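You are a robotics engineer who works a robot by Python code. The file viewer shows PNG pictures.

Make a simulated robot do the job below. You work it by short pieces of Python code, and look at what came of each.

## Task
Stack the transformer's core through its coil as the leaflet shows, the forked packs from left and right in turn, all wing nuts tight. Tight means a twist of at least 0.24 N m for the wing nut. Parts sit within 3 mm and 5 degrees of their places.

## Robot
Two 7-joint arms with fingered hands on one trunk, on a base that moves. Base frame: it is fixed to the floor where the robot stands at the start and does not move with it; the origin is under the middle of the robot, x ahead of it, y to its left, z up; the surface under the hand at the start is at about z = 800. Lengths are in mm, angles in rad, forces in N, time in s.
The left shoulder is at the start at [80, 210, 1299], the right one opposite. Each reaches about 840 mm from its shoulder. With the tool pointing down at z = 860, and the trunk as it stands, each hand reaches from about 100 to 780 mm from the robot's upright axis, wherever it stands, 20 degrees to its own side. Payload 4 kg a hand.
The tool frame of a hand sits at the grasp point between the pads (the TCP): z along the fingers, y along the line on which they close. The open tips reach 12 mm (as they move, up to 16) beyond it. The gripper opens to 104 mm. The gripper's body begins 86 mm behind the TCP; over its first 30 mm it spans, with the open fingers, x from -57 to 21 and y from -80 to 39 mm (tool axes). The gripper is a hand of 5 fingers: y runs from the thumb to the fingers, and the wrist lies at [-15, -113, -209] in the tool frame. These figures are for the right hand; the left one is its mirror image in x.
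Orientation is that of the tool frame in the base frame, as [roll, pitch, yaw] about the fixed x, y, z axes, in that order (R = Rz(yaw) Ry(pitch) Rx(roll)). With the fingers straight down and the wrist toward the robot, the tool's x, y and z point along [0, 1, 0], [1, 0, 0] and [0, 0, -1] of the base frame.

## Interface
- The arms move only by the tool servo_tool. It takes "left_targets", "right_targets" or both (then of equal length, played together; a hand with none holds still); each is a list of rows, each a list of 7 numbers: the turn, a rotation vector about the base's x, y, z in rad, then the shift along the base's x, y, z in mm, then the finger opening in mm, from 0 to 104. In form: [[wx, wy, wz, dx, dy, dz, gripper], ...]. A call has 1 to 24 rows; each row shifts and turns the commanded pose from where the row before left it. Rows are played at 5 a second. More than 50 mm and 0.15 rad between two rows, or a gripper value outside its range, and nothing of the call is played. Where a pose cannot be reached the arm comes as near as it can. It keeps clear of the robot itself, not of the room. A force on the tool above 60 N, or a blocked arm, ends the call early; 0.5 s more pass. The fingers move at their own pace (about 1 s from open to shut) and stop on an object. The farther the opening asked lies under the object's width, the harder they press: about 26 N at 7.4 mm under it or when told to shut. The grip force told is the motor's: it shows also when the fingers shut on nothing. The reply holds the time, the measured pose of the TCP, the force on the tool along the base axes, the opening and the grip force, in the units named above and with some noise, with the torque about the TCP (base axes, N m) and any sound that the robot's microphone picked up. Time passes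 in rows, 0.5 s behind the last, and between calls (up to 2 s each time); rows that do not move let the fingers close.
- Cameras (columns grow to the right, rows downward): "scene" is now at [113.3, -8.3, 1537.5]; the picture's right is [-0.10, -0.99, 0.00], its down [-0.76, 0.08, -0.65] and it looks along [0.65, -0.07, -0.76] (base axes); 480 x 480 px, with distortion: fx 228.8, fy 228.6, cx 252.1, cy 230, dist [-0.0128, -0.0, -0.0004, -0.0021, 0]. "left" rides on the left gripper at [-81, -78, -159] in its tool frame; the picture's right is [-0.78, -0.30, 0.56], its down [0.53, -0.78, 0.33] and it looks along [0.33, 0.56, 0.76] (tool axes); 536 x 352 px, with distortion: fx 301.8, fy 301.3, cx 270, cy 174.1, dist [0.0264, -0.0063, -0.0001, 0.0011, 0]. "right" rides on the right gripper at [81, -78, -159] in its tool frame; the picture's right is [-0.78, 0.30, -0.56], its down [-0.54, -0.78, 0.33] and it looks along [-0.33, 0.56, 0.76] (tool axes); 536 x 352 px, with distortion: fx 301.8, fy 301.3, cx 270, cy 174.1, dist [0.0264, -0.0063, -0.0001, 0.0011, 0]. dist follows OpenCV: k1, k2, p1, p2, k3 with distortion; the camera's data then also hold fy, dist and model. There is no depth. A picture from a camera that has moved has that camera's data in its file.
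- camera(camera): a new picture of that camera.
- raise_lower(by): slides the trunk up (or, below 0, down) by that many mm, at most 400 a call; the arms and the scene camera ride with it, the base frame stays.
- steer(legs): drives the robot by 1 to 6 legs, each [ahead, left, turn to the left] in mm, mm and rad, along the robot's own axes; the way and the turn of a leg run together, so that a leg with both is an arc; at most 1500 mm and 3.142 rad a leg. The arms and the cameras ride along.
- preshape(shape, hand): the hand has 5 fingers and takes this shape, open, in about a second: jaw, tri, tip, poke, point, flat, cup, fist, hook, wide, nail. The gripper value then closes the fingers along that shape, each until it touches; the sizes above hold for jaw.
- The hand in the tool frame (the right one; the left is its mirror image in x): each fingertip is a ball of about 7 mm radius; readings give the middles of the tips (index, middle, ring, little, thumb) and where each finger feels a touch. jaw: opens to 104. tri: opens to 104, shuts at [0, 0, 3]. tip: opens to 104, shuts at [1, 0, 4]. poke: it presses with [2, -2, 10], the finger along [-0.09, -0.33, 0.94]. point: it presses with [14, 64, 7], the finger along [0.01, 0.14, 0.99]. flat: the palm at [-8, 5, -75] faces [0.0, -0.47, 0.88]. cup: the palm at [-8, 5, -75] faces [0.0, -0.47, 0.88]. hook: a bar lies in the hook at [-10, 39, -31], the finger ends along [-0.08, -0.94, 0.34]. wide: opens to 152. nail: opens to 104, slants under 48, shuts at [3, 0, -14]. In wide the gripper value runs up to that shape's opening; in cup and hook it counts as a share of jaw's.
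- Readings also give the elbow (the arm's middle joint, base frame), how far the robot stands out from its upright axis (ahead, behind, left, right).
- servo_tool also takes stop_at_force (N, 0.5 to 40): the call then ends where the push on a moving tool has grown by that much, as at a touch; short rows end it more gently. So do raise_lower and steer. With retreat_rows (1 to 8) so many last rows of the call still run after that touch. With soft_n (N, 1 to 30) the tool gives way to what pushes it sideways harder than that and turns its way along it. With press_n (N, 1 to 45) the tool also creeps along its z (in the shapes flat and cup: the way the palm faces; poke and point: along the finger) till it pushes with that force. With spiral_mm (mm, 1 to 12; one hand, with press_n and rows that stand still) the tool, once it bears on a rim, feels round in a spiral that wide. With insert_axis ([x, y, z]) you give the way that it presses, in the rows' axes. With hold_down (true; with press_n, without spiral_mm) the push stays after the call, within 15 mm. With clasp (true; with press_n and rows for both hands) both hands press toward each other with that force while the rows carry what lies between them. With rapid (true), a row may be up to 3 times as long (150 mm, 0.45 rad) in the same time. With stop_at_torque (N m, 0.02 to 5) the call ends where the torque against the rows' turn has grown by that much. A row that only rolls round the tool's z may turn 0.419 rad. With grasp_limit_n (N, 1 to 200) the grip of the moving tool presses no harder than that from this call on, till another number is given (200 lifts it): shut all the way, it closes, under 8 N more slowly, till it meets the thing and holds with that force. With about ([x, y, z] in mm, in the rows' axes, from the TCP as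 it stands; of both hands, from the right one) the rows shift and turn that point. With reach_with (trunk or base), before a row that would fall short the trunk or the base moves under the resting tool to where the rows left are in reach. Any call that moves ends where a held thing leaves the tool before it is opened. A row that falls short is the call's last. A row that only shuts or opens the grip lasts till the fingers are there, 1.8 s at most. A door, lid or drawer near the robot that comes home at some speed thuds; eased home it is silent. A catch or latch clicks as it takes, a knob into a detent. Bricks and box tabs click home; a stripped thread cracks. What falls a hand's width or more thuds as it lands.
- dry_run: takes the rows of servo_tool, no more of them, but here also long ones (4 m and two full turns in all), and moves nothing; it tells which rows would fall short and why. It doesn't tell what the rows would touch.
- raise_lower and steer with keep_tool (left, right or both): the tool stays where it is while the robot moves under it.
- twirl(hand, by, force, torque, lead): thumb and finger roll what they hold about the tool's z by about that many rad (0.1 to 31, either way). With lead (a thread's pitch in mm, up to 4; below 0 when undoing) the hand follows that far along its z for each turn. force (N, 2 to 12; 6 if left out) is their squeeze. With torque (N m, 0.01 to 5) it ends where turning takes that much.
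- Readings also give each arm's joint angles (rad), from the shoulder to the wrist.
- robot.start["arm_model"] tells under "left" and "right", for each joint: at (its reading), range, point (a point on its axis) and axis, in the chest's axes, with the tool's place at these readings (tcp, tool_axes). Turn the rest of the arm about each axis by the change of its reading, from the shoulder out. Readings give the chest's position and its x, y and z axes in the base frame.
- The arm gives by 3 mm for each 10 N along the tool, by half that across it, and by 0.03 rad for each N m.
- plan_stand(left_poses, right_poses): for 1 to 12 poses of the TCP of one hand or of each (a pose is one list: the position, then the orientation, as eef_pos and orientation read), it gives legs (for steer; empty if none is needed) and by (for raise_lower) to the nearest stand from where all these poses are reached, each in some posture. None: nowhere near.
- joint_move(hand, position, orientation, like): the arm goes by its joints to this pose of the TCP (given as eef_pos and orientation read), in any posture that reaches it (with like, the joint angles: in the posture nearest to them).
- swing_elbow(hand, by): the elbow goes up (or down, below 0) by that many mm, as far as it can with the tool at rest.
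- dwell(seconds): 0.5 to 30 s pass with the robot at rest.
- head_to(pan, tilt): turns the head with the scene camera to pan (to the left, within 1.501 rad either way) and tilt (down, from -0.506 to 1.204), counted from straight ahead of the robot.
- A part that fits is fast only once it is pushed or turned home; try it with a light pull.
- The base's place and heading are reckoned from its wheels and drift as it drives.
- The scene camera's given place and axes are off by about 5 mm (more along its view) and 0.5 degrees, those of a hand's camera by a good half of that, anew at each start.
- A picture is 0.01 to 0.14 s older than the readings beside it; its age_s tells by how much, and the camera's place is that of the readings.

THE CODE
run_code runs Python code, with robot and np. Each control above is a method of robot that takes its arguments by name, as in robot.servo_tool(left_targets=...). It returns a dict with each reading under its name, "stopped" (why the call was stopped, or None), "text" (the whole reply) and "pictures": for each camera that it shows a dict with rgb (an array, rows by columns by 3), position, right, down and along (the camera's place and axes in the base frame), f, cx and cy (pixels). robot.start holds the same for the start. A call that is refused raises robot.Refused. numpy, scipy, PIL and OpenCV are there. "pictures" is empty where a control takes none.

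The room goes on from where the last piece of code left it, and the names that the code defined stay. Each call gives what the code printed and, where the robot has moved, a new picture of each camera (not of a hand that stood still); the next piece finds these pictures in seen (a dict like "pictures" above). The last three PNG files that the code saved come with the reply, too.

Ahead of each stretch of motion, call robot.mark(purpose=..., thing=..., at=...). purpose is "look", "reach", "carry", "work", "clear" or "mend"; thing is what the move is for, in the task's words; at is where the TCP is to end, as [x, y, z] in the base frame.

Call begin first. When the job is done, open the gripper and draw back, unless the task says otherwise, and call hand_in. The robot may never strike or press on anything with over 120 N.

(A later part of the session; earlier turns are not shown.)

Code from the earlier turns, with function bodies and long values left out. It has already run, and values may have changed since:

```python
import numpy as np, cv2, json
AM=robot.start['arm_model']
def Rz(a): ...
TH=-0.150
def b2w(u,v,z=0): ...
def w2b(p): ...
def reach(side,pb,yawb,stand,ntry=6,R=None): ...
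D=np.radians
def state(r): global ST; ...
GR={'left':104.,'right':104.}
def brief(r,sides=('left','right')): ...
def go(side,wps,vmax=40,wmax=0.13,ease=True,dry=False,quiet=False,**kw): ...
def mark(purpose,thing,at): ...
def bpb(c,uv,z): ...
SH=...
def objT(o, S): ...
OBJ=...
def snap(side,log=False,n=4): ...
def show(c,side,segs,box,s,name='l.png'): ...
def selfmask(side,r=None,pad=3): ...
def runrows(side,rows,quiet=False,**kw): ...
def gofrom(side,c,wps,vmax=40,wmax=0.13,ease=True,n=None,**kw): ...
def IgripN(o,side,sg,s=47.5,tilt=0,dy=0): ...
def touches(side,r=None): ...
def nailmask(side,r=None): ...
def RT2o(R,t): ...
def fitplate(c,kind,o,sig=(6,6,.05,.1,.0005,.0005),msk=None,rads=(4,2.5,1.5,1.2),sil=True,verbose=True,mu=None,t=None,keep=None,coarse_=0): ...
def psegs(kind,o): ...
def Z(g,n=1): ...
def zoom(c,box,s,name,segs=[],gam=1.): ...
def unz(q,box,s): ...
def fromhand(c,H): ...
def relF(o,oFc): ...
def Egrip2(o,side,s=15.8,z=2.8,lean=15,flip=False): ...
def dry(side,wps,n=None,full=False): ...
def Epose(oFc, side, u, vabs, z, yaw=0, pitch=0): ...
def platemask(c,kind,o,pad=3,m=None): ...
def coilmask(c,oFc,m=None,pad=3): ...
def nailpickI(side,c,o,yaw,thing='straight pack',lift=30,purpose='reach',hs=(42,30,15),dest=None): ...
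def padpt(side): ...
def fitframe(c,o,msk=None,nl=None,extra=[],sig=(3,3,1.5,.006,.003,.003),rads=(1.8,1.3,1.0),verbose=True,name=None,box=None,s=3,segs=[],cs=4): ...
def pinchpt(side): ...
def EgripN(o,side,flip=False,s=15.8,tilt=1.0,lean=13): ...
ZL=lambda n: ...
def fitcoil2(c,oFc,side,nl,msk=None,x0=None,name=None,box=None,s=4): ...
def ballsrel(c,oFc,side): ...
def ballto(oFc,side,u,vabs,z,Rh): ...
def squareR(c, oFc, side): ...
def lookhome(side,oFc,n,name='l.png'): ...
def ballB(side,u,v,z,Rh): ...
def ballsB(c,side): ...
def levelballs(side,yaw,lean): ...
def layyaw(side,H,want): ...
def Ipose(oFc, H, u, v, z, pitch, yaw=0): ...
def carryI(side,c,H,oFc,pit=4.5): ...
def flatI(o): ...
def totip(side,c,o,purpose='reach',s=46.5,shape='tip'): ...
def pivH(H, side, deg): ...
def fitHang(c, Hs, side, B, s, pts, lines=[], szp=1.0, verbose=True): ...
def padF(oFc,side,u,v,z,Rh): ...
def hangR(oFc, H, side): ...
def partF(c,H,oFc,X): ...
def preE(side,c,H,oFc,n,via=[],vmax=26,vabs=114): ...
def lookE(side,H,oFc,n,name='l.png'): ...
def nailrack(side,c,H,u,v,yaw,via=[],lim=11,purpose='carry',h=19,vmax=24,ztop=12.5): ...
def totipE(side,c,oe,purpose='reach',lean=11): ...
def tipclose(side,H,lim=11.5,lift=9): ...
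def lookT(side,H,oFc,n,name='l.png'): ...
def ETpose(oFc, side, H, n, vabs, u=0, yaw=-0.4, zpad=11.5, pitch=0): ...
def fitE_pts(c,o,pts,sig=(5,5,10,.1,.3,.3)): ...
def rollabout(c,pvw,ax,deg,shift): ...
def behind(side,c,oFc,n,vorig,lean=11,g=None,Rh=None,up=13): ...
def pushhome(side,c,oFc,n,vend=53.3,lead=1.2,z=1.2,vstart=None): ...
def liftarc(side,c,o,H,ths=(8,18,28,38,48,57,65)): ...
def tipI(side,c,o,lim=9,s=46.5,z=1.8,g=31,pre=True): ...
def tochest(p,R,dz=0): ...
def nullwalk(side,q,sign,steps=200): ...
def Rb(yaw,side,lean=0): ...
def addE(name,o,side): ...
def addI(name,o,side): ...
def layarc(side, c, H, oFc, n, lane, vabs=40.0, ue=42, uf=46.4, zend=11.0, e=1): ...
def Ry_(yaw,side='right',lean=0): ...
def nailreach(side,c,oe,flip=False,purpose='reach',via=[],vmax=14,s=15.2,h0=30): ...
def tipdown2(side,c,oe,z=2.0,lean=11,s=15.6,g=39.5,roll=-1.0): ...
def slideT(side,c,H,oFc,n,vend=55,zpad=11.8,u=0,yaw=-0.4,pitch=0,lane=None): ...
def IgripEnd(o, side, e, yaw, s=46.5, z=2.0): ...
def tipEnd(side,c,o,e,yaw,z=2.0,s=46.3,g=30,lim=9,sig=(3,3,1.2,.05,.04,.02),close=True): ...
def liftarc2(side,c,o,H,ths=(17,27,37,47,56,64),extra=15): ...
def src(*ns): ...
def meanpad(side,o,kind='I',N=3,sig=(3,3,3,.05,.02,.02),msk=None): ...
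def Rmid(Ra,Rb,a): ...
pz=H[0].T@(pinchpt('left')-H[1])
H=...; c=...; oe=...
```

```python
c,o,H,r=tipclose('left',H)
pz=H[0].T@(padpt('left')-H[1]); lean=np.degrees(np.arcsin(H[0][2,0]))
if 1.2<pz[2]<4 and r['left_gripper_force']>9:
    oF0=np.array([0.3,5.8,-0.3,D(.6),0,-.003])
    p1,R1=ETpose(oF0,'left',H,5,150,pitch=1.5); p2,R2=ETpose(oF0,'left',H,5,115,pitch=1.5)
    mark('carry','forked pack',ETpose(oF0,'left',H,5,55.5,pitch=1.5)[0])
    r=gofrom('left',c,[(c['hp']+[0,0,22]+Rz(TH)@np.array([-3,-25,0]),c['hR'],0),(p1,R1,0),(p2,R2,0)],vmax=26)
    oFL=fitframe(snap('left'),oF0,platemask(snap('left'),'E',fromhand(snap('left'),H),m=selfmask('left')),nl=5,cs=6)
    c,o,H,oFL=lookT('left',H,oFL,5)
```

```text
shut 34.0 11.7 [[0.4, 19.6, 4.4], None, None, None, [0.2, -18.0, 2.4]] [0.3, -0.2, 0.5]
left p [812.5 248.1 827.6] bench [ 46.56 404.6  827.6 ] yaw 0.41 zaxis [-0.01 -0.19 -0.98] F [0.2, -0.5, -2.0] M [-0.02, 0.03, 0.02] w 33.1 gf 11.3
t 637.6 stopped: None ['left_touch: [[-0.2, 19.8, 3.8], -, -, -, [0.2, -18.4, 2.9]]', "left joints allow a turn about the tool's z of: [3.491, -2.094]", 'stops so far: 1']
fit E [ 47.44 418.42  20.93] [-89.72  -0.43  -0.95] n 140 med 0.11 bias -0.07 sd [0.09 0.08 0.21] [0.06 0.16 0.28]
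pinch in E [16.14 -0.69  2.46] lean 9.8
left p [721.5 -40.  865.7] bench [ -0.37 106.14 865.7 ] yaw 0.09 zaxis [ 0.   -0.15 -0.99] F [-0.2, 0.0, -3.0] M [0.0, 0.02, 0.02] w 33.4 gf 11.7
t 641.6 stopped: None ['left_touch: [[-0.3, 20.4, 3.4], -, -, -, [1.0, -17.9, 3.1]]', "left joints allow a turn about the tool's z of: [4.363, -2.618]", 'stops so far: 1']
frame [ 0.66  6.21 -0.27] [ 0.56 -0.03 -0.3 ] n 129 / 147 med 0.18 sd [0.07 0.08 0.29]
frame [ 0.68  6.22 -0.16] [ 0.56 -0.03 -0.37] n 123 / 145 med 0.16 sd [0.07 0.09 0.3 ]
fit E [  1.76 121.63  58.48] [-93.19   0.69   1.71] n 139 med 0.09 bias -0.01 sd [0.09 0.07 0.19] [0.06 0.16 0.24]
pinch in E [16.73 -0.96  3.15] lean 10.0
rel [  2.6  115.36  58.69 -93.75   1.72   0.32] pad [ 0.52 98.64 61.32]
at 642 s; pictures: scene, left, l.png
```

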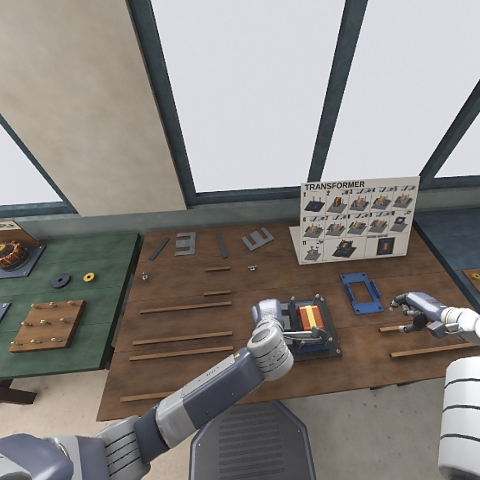

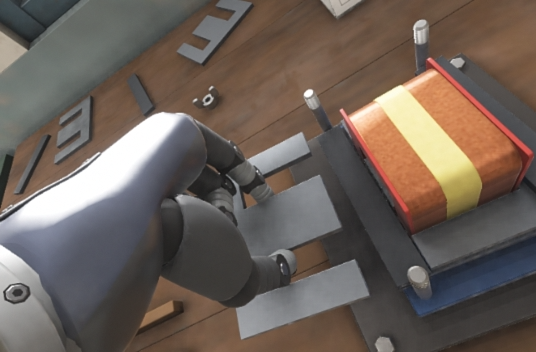

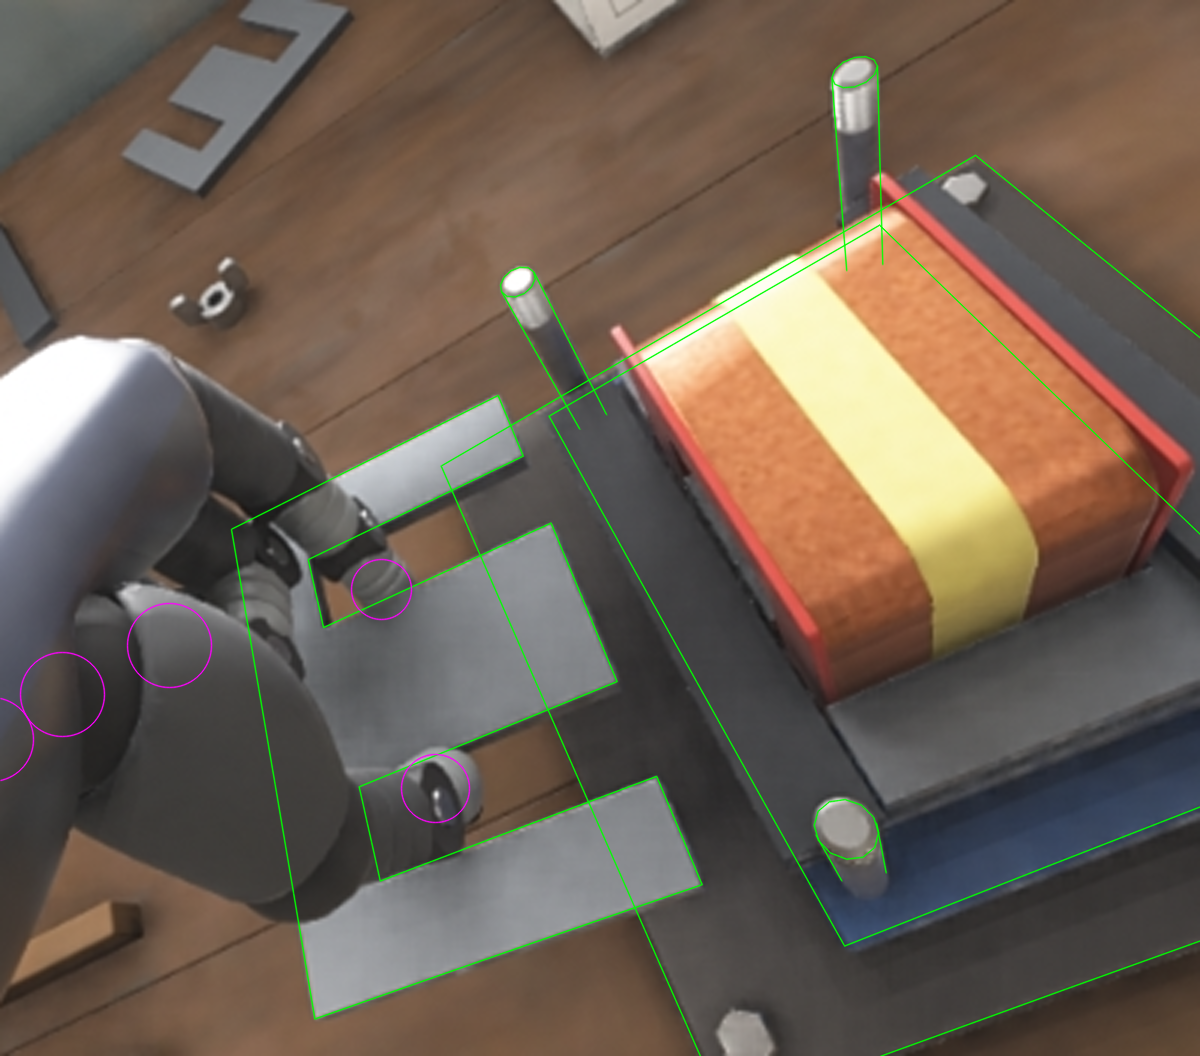

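```python
c,o,H,oFL=lookT('left',H,oFL,5)
r=slideT('left',c,H,oFL,5,vend=55.5,zpad=11.8,pitch=2.0,yaw=-0.5)
c,o,H,oFL=lookT('left',H,oFL,5)
```

```text
frame [ 0.7   6.24 -0.27] [ 0.57 -0.02 -0.42] n 124 / 144 med 0.17 sd [0.07 0.09 0.3 ]
fit E [  1.77 121.64  58.46] [-93.18   0.72   1.75] n 139 med 0.09 bias -0.0 sd [0.09 0.07 0.19] [0.06 0.16 0.24]
pinch in E [16.74 -0.97  3.18] lean 10.0
rel [  2.65 115.36  58.75 -93.75   1.74   0.3 ] pad [ 0.56 98.63 61.42]
left p [712.5 -97.6 863.3] bench [ -0.66  47.84 863.3 ] yaw 3.33 zaxis [ 0.01 -0.14 -0.99] F [1.6, 1.0, -2.7] M [-0.02, 0.0, -0.03] w 32.4 gf 11.6
t 644.8 stopped: None ['left_touch: [[1.3, 19.5, 3.8], -, -, -, [0.4, -17.9, 2.8]]', "left joints allow a turn about the tool's z of: [4.189, -1.92]", 'stops so far: 1']
  touch 0 [1.3, 19.5, 3.8] bench [ 18.84  49.72 859.75]
  touch 4 [0.4, -17.9, 2.8] bench [-18.46  46.8  860.11]
frame [ 1.87  5.92 -1.97] [ 0.56 -0.02 -0.25] n 159 / 177 med 0.17 sd [0.07 0.08 0.3 ]
fit E [-0.55 61.36 57.91] [-86.91   0.3    1.6 ] n 46 med 0.07 bias -0.02 sd [0.17 0.29 0.53] [0.12 0.29 0.77]
pinch in E [16.67 -1.21  3.23] lean 9.8
rel [ -1.62  55.45  59.9  -87.48   1.63   0.05] pad [-2.1  38.66 62.65]
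at 645 s; pictures: scene, left, l.png
```

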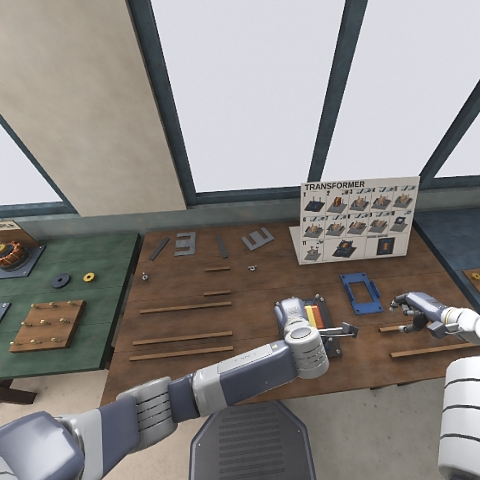

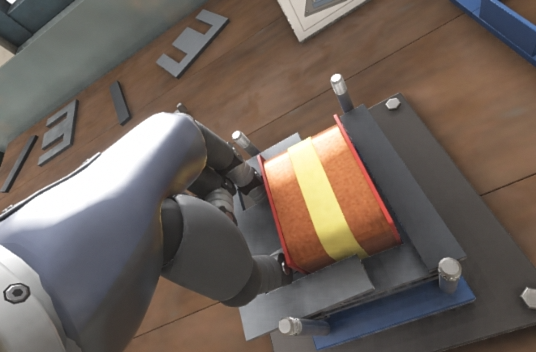

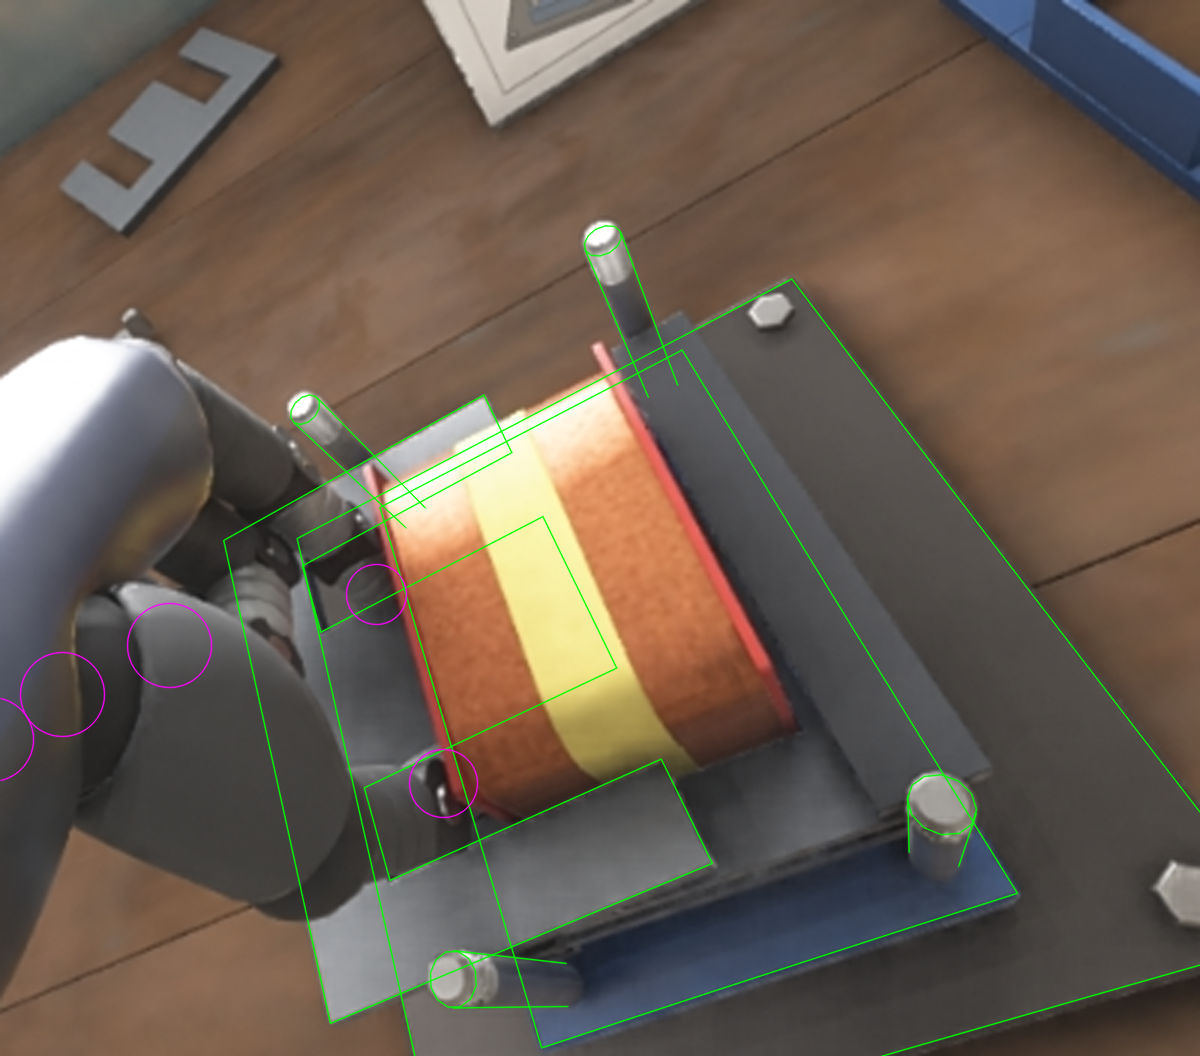

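```python
RF,tF=objT(oFL,SH); pw=c['hp']+c['hR']@padpt('left')
p1,R1=rollabout(c,pw,np.array([0,0,1.]),-2.5,RF@np.array([1.3,0,-1.0]))
r=gofrom('left',c,[(p1,R1,0)],n=1,quiet=True)
r=runrows('left',Z(39,1)); touches('left',r)
c=snap('left')
o=fitplate(c,'E',RT2o(*Epose(oFL,'left',0,55.5,ZL(5))),sig=(1.5,3,3,.03,.03,.05),msk=coilmask(c,oFL,selfmask('left')),coarse_=3); print(relF(o,oFL))
show(c,'left',psegs('E',o),(136,0,536,352),3)
```

```text
left p [712.1 -98.  864.4] bench [ -0.99  47.38 864.4 ] yaw 1.08 zaxis [ 0.01 -0.14 -0.99] F [0.3, -0.4, 0.2] M [0.0, -0.01, 0.0] w 39.8 gf 0.0
t 646.5 stopped: None ['left_mean force: [-0.21, 0.0, -1.16]', 'right_mean force: [-0.11, -0.08, -0.27]', "left joints allow a turn about the tool's z of: [4.189, -2.094]", 'stops so far: 1']
fit E [-0.31 59.88 50.04] [-88.29   0.06  -1.15] n 59 med 0.07 bias -0.16 sd [0.16 0.23 0.46] [0.09 0.24 0.54]
[ -1.43  53.96  52.04 -88.85  -1.12  -0.19]
at 646 s; pictures: scene, left, l.png
```

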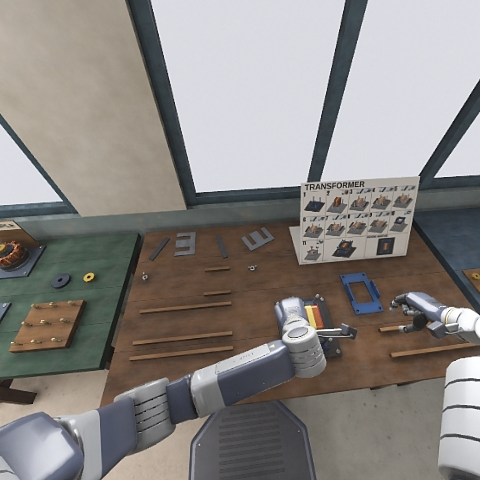

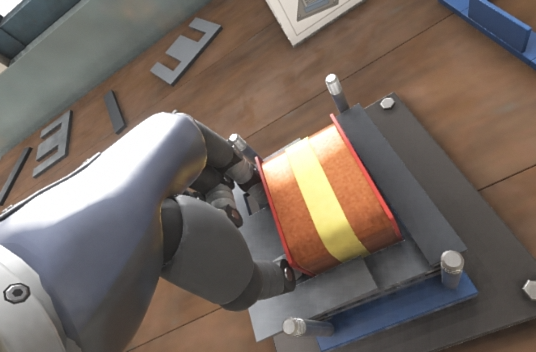

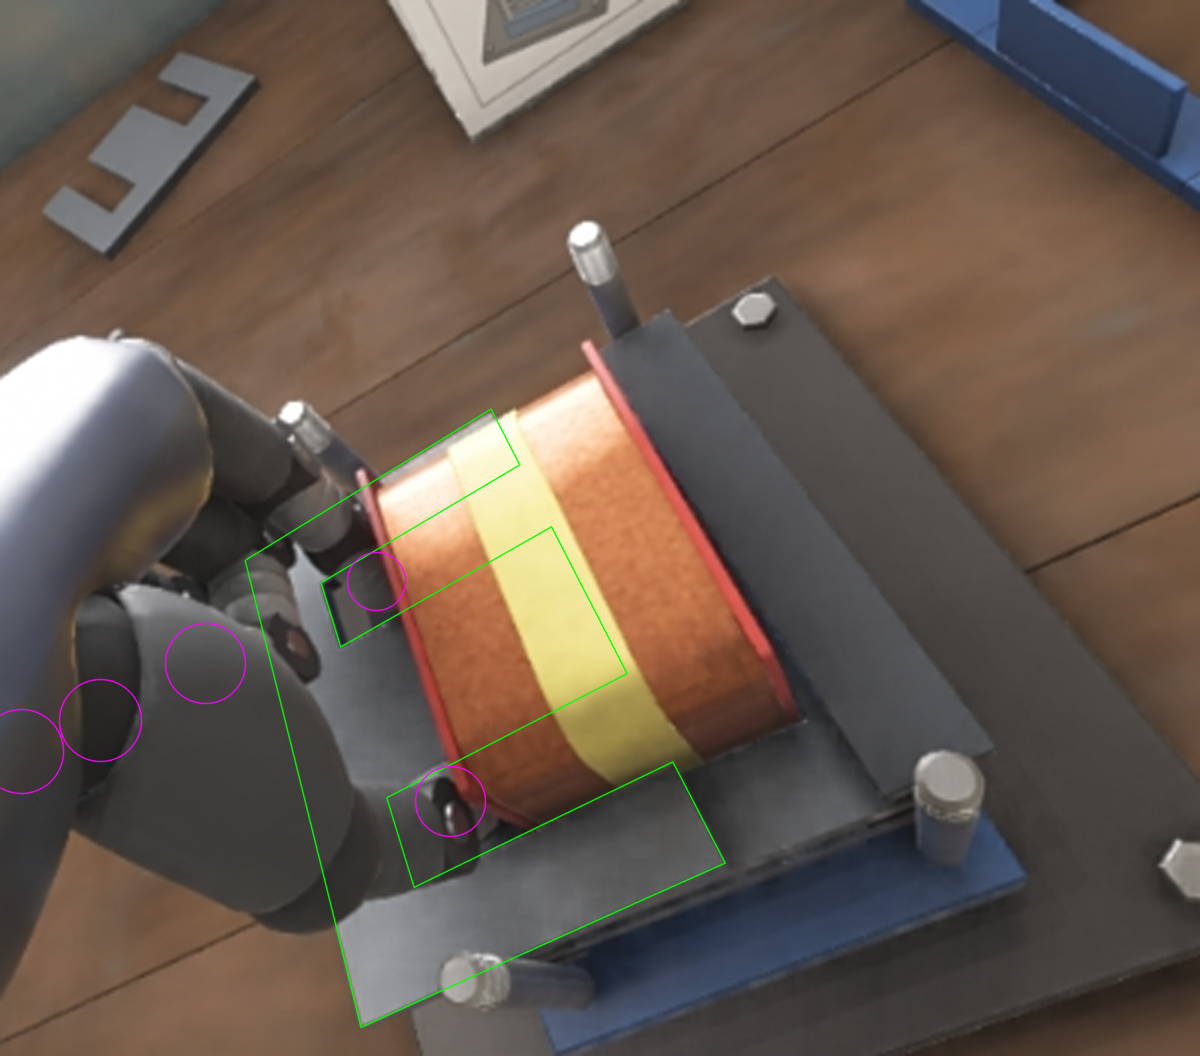

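```python
oFL=fitframe(c,oFL,platemask(c,'E',o,m=selfmask('left')),nl=5,cs=3)
c,o,oFL=behind('left',c,oFL,5,54.5)
```

```text
frame [ 1.26  5.27 -1.43] [ 0.39  0.01 -0.25] n 169 / 181 med 0.23 sd [0.07 0.1  0.36]
left p [719.7 -49.8 849.4] bench [ -0.68  96.18 849.4 ] yaw 0.25 zaxis [-0.03 -0.19 -0.98] F [0.2, -0.3, -0.4] M [-0.01, 0.01, 0.02] w 40.6 gf 0.1
t 648.2 stopped: None ["left joints allow a turn about the tool's z of: [4.189, -2.094]", 'stops so far: 1']
fit E [-0.82 61.73 48.83] [-88.15   0.19  -0.18] n 140 med 0.07 bias 0.03 sd [0.07 0.04 0.2 ] [0.06 0.12 0.39]
frame [-1.02  6.54 -1.44] [ 0.33 -0.34 -0.28] n 110 / 134 med 0.2 sd [0.06 0.1  0.31]
rel [  0.77  54.89  50.59 -88.48   0.17  -0.09]
[[ 28.28  86.51  48.44]
 [-25.91  86.67  50.04]]
at 648 s; pictures: scene, left, l.png
```

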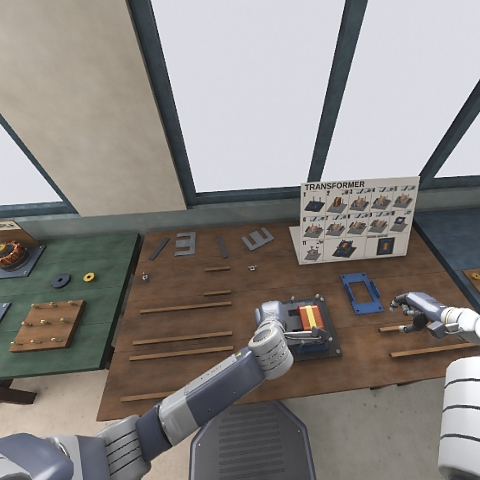

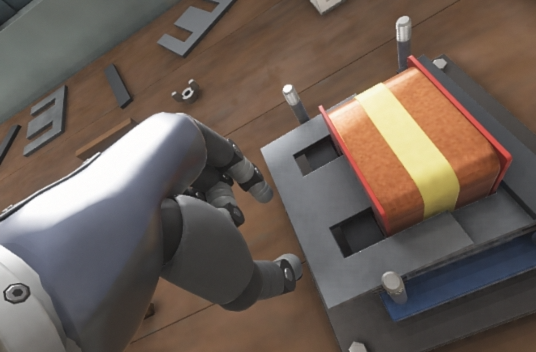

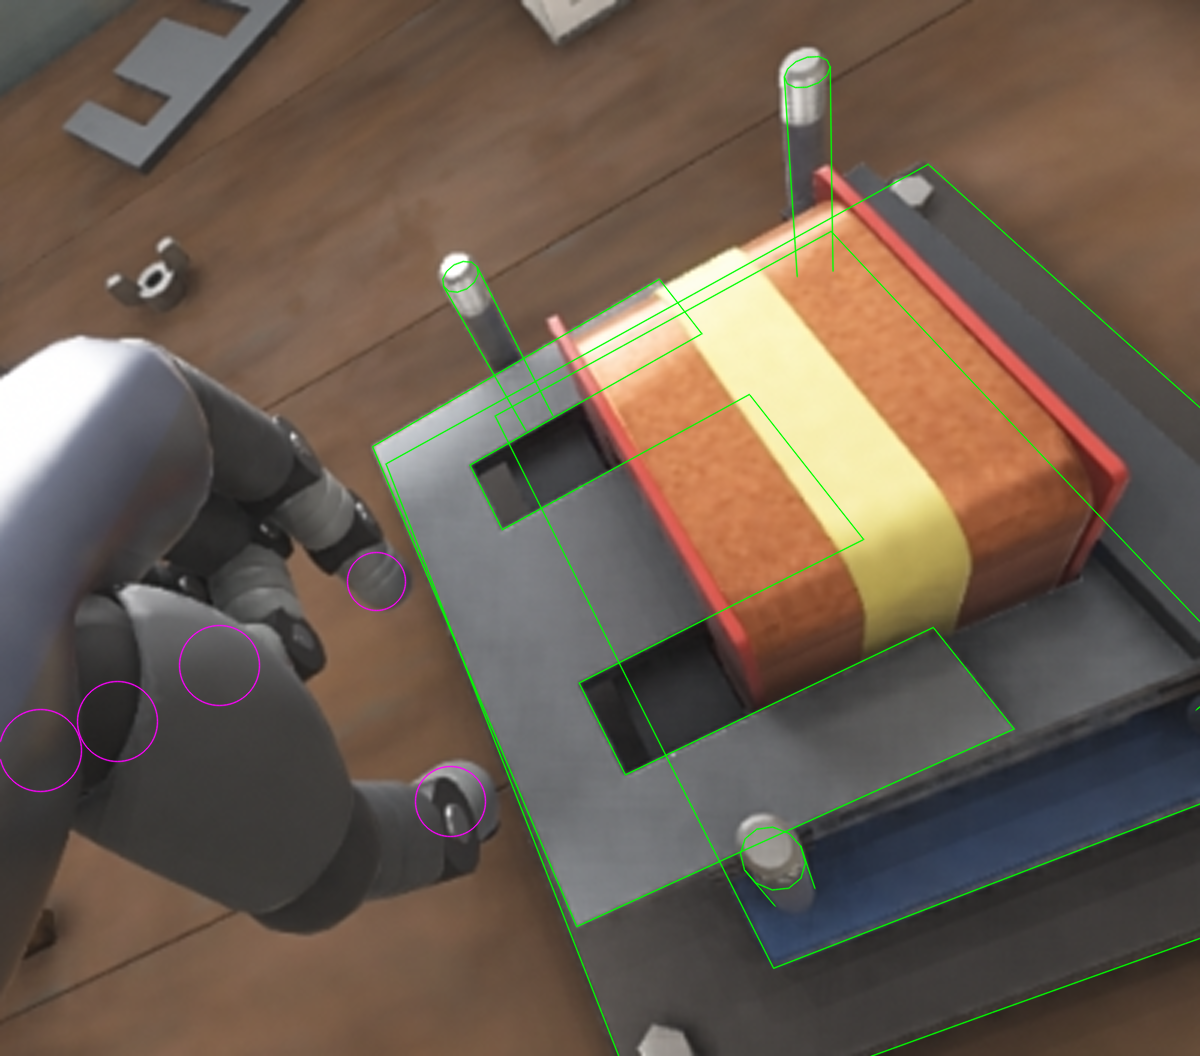

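```python
c=snap('left')
oFL=fitframe(c,np.array([0.3,6,-.5,D(.55),0,-.005]),platemask(c,'E',o,m=nailmask('left')),nl=5,cs=3,sig=(3,3,1.5,.003,.002,.002))
print(relF(o,oFL)); print(ballsrel(c,oFL,'left'))
r=pushhome('left',c,oFL,5,vend=53.5,lead=0.9,z=1.0)
c,o,oFL=lookhome('left',oFL,5)
print(fitcoil2(c,oFL,'left',6))
```

```text
frame [-1.    6.71 -0.85] [ 0.4  -0.19 -0.32] n 115 / 137 med 0.25 sd [0.06 0.11 0.35]
[  0.84  54.85  49.85 -88.55   0.02  -0.13]
[[ 28.39  86.44  47.59]
 [-25.81  86.66  49.23]]
left p [714.  -80.9 852.7] bench [ -1.67  64.58 852.7 ] yaw -0.1 zaxis [-0.03 -0.19 -0.98] F [-0.4, 2.1, -0.7] M [0.01, 0.02, 0.03] w 39.7 gf 0.1
t 650.3 stopped: None ['left_touch: [[-6.1, 26.6, 3.7], -, -, -, [-6.9, -26.7, 4.6]]', "left joints allow a turn about the tool's z of: [4.189, -2.094]", 'stops so far: 1']
  touch 0 [-6.1, 26.6, 3.7] bench [ 24.92  57.84 850.23]
  touch 4 [-6.9, -26.7, 4.6] bench [-28.38  56.98 849.46]
frame [ 1.29  4.27 -1.26] [ 0.59 -0.17 -0.22] n 149 / 182 med 0.25 sd [0.06 0.08 0.25]
balls [[ 25.7   54.71  48.74]
 [-27.56  57.14  51.06]]
fit E [ 0.62 33.8  47.98] [-89.57   0.31  -0.13] n 61 med 0.1 bias 0.09 sd [0.14 0.06 0.35] [0.08 0.17 0.28]
rel [ -0.19  29.39  49.33 -90.16   0.04   0.09]
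coil [-0.74  0.49 -0.33 87.79 36.83 27.64] n 144 med 0.17 sd [0.23 0.04 0.09 0.5  0.14 0.09]
[-0.74  0.49 -0.33 87.79 36.83 27.64]
at 650 s; pictures: scene, left, l.png
```

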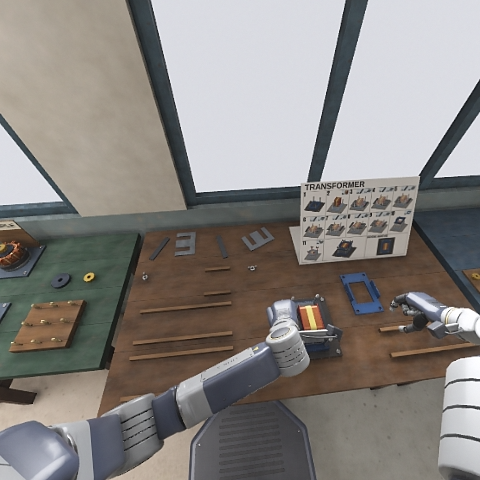

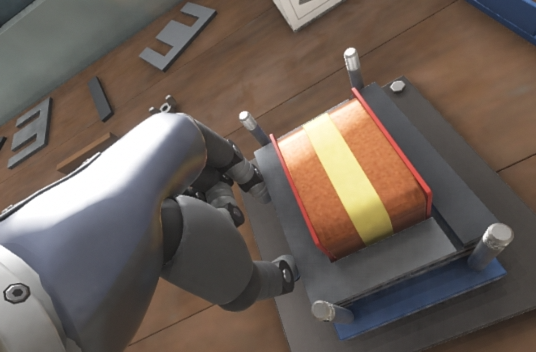

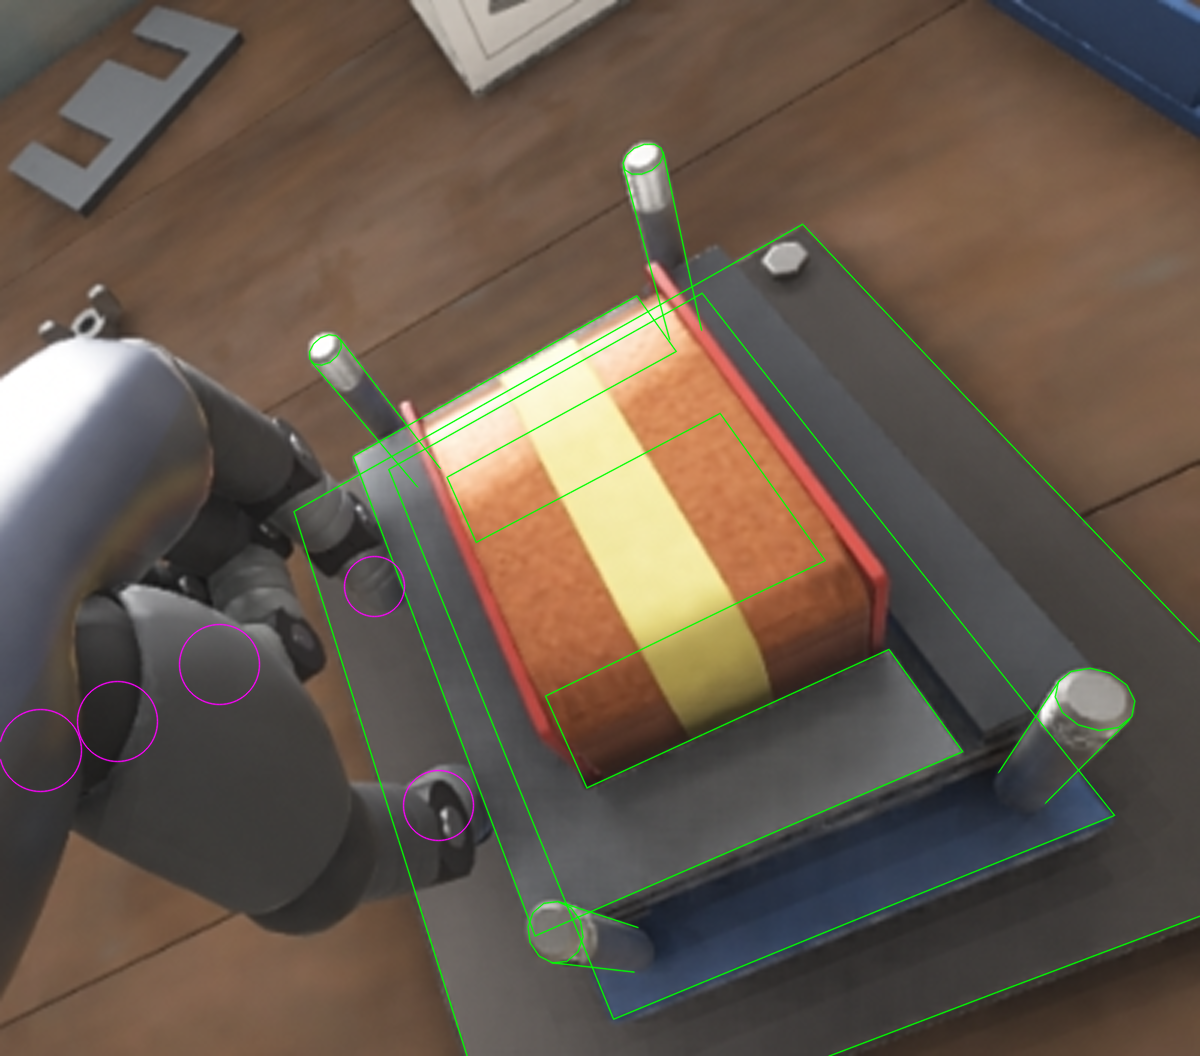

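```python
print(w2b(np.array(ST['chest position'])))
OBJ['I5'][1][:]=[321.6,518.1,0,D(-26.2),0,0] if not isinstance(OBJ['I5'],tuple) or True else 0
def rb(side,p,R,stand):
    q,e=reach(side,w2b(p),0,stand,ntry=8,R=Rz(-TH)@R); 
    rg=np.array(AM[side]['range']); m=np.min(np.r_[q-rg[:,0],rg[:,1]-q])
    return 'ok(%.2f)'%m if e<3e-3 else 'NO(%.3f)'%e
oe4,oe5,oi4,oi5=[OBJ[k][1] for k in ('E4','E5','I4','I5')]
oR=lambda u,v,yaw,z=12: np.array([u,v,z,D(yaw),0,0.])
P={'I4 L':('left',*IgripN(oi4,'left',-1,s=0)),'I5 L+':('left',*IgripN(oi5,'left',1,s=0)),'I5 L-':('left',*IgripN(oi5,'left',-1,s=0)),
 'E4 Lflip':('left',*EgripN(oe4,'left',flip=True)),'E5 Lflip':('left',*EgripN(oe5,'left',flip=True)),'E5 R':('right',*EgripN(oe5,'right')),
 'rack-45 Lflip':('left',*EgripN(oR(172,285,-45),'left',flip=True)),'rack-45 Ltip':('left',*Egrip2(oR(172,285,-45),'left',lean=11)),
 'rack90 Lflip':('left',*EgripN(oR(186,262,90),'left',flip=True)),'rack90 Rtip':('right',*Egrip2(oR(186,262,90),'right',lean=11)),
 'ins R':('right',*Egrip2(oR(0,-115,90,60),'right',lean=11)),'ins L':('left',*Egrip2(oR(0,60,-90,60),'left',lean=11)),
 'laneL':('left',b2w(-46,45,868),Ry_(-90,'left')),'laneR':('left',b2w(-46,-35,872),Ry_(-90,'left')),'laneRhi':('left',b2w(6,-40,1010),Ry_(-90,'left'))}
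for stand in [(-300,207,.012,-90),(-300,207,.012,-140),(-300,150,.012,-120)]:
    print(stand,{k:rb(*v,stand) for k,v in P.items()})
```

```text
[-339.55  204.35 1304.6 ]
(-300, 207, 0.012, -90) {'I4 L': 'ok(0.31)', 'I5 L+': 'ok(0.70)', 'I5 L-': 'NO(0.191)', 'E4 Lflip': 'ok(0.85)', 'E5 Lflip': 'NO(0.139)', 'E5 R': 'ok(0.62)', 'rack-45 Lflip': 'ok(0.12)', 'rack-45 Ltip': 'ok(0.45)', 'rack90 Lflip': 'ok(0.84)', 'rack90 Rtip': 'ok(0.75)', 'ins R': 'ok(0.29)', 'ins L': 'ok(0.33)', 'laneL': 'ok(0.53)', 'laneR': 'ok(0.65)', 'laneRhi': 'ok(0.36)'}
(-300, 207, 0.012, -140) {'I4 L': 'ok(0.50)', 'I5 L+': 'ok(0.58)', 'I5 L-': 'NO(0.156)', 'E4 Lflip': 'ok(0.88)', 'E5 Lflip': 'NO(0.098)', 'E5 R': 'ok(0.57)', 'rack-45 Lflip': 'ok(0.05)', 'rack-45 Ltip': 'ok(0.32)', 'rack90 Lflip': 'ok(0.67)', 'rack90 Rtip': 'ok(0.60)', 'ins R': 'ok(0.09)', 'ins L': 'ok(0.18)', 'laneL': 'ok(0.39)', 'laneR': 'ok(0.52)', 'laneRhi': 'ok(0.33)'}
(-300, 150, 0.012, -120) {'I4 L': 'ok(0.45)', 'I5 L+': 'ok(0.71)', 'I5 L-': 'NO(0.219)', 'E4 Lflip': 'ok(0.88)', 'E5 Lflip': 'NO(0.075)', 'E5 R': 'ok(0.52)', 'rack-45 Lflip': 'ok(0.05)', 'rack-45 Ltip': 'ok(0.44)', 'rack90 Lflip': 'ok(0.72)', 'rack90 Rtip': 'ok(0.66)', 'ins R': 'ok(0.17)', 'ins L': 'ok(0.25)', 'laneL': 'ok(0.35)', 'laneR': 'ok(0.47)', 'laneRhi': 'ok(0.26)'}
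at 650 s; pictures: none, as the robot has not moved
```

```python
c=snap('left'); oi=OBJ['I4'][1].copy()
pg,Rg=IgripN(oi,'left',-1,s=0)
fw=np.array(ST['chest axes'][0]); fw[2]=0
ph=pg+[0,0,60+90]-fw*38
wps=[(c['hp']+Rz(TH)@np.array([0,22,8]),c['hR'],39),(b2w(45,135,900),Rmid(c['hR'],Rg,.2),39),(ph,Rg,39)]
dry('left',wps)
mark('clear','forked pack',wps[0][0])
r=gofrom('left',c,wps[:1],vmax=14,ease=False,quiet=True)
mark('reach','straight pack',pg)
r=go('left',wps[1:],vmax=36)
r=state(robot.steer(legs=[[38,0,0]])); brief(r)
r=state(robot.raise_lower(by=-90,keep_tool='right')); brief(r); print(w2b(np.array(r['chest position'])),r['right_joint_angles'] if 'right_joint_angles' in r else [k for k in r])
```

```text
every row is in reach
left p [1040.1   66.7  941.8] bench [298.71 259.25 941.8 ] yaw -75.1 zaxis [-0.  0. -1.] F [0.3, -0.2, -0.5] M [0.01, -0.02, 0.01] w 39.6 gf 0.1
t 654.0 stopped: None ["left joints allow a turn about the tool's z of: [0.175, -2.618]", 'stops so far: 1']
left p [1079.3   63.3  941.3] bench [337.98 261.75 941.3 ] yaw -75.05 zaxis [-0.  0. -1.] F [0.1, 0.0, 0.9] M [-0.01, -0.02, 0.05] w 39.6 gf 0.0
right p [ 684.2 -380.2  884. ] bench [  13.59 -235.82  884.  ] yaw -0.68 zaxis [ 0.04  0.18 -0.98] F [0.3, -0.1, -0.7] M [0.01, 0.0, 0.02] w 38.9 gf 0.1
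t 655.5 stopped: None ['stops so far: 1']
left p [1078.5   61.2  852.2] bench [337.5  259.55 852.2 ] yaw -75.05 zaxis [-0.  0. -1.] F [-0.2, 0.0, -0.2] M [0.0, -0.02, -0.03] w 39.6 gf 0.0
right p [ 683.2 -378.1  884.8] bench [  12.29 -233.89  884.8 ] yaw -0.7 zaxis [ 0.04  0.18 -0.98] F [-0.3, 0.3, -0.4] M [-0.02, 0.0, 0.01] w 38.9 gf 0.0
t 657.5 stopped: None ['stops so far: 1']
[-300.45  204.6  1213.3 ] ['stopped', 'text', 'clock', 'left_eef_pos', 'left_orientation', 'left_ft_force', 'left_moment', 'left_gripper_width', 'left_gripper_force', 'left_shape', 'left_fingertips', 'left_joint angles', 'left_elbow', 'right_eef_pos', 'right_orientation', 'right_ft_force', 'right_moment', 'right_gripper_width', 'right_gripper_force', 'right_shape', 'right_fingertips', 'right_joint angles', 'right_elbow', 'trunk travel left (down, up)', 'robot x, y, heading', 'stands out', 'chest position', 'chest axes', 'head pan, tilt', 'stops so far', 'pictures']
at 658 s; pictures: scene, right, left
```

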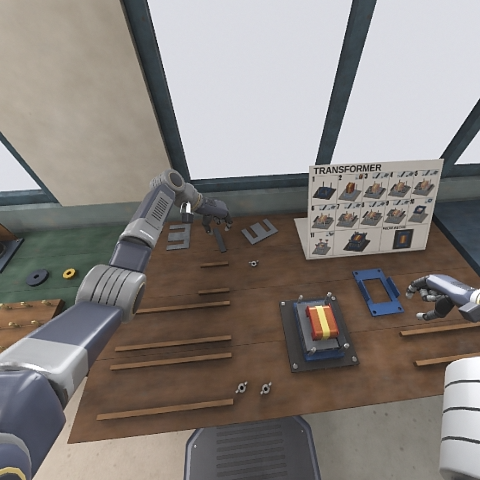

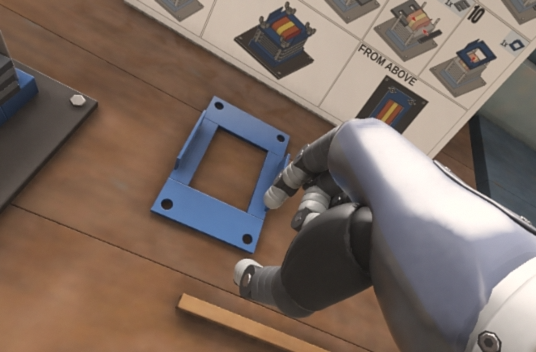

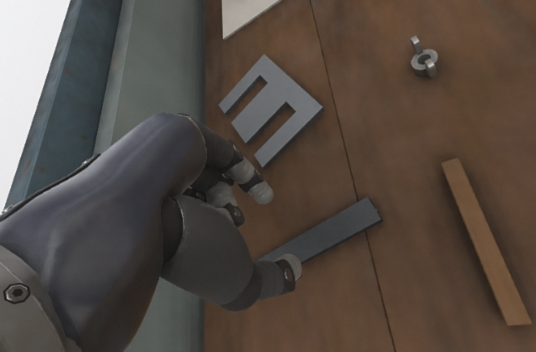

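```python
r=state(robot.preshape(shape='nail',hand='left')); GR['left']=104
c=snap('left'); oi=fitplate(c,'I',oi,sig=(6,6,1.0,.08,.002,.002),msk=nailmask('left'),coarse_=8)
oe5=fitplate(c,'E',OBJ['E5'][1],sig=(6,6,1.0,.08,.002,.002),msk=nailmask('left'),coarse_=8)
show(c,'left',psegs('I',oi)+psegs('E',oe5),(136,0,536,352),3)
```

```text
fit I [336.79 265.2   -0.15] [15.26 -0.02 -0.02] n 109 med 0.13 bias 0.01 sd [0.25 0.3  0.95] [0.09 0.11 0.11]
fit E [345.82 109.42  -0.46] [27.51 -0.12  0.01] n 205 med 0.05 bias 0.06 sd [0.18 0.33 0.33] [0.07 0.08 0.09]
at 658 s; pictures: scene, left, l.png
```

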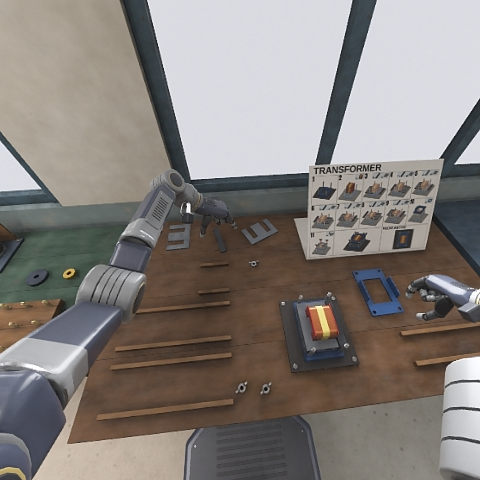

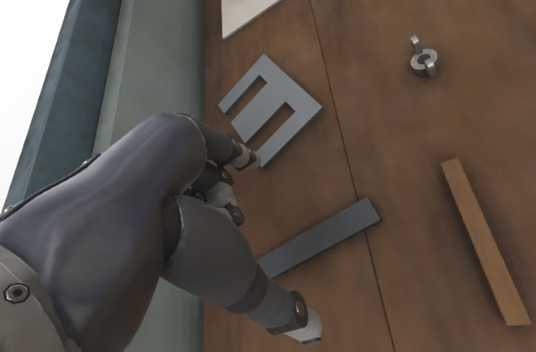

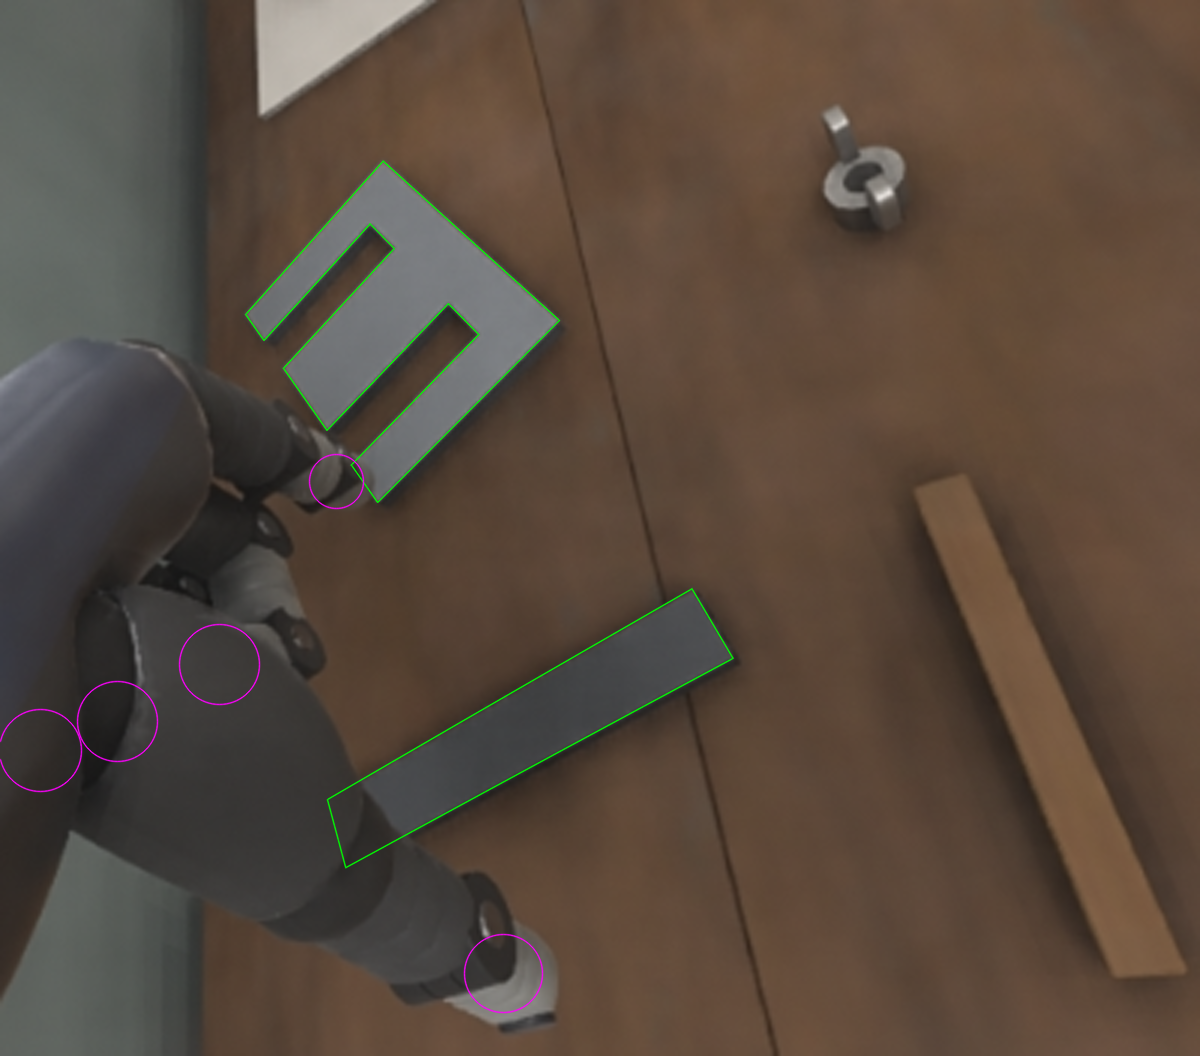

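```python
OBJ['E5'][1][:]=oe5
for q in [(915,490),(967,473),(1113,976),(1187,971)]: print(bpb(c,unz(q,(136,0),3),812.3))
c,o,H,r=nailpickI('left',c,oi,-75,hs=(42,30,15),dest=b2w(112,282,805))
if H is not None: show(c,'left',psegs('I',o),(136,60,436,352),4)
```

```text
[234.49 236.04 812.3 ]
[224.99 235.72 812.3 ]
[233.84 325.28 812.3 ]
[224.34 325.18 812.3 ]
fit I [336.17 264.06  -0.23] [15.34 -0.03 -0.03] n 83 med 0.16 bias -0.1 sd [0.24 0.29 0.66] [0.14 0.06 0.06]
down [335.82 265.97 794.9 ] [-0.1, 0.3, -0.2] None None
 shut 14.5 7.5 [-0.1, 1.1, 3.0] [[-0.3, 8.7, -9.4], None, None, None, [-0.7, -9.8, -10.0]] None
left p [1077.7   67.3  820.4] bench [335.8  265.46 820.4 ] yaw -74.59 zaxis [ 0.01  0.   -1.  ] F [-0.1, 0.9, -1.1] M [0.05, -0.01, -0.03] w 13.9 gf 7.8
t 665.8 stopped: None ['left_touch: [[-0.6, 8.7, -8.5], -, -, -, [-1.2, -10.1, -7.7]]', "left joints allow a turn about the tool's z of: [0.175, -2.443]", 'stops so far: 1']
held: score 25.9 o [336.28 265.12  25.86] [18.   -4.24 -3.57] pivot in part [ 0.88 -1.69  1.54]
at 666 s; pictures: scene, left, l.png
```

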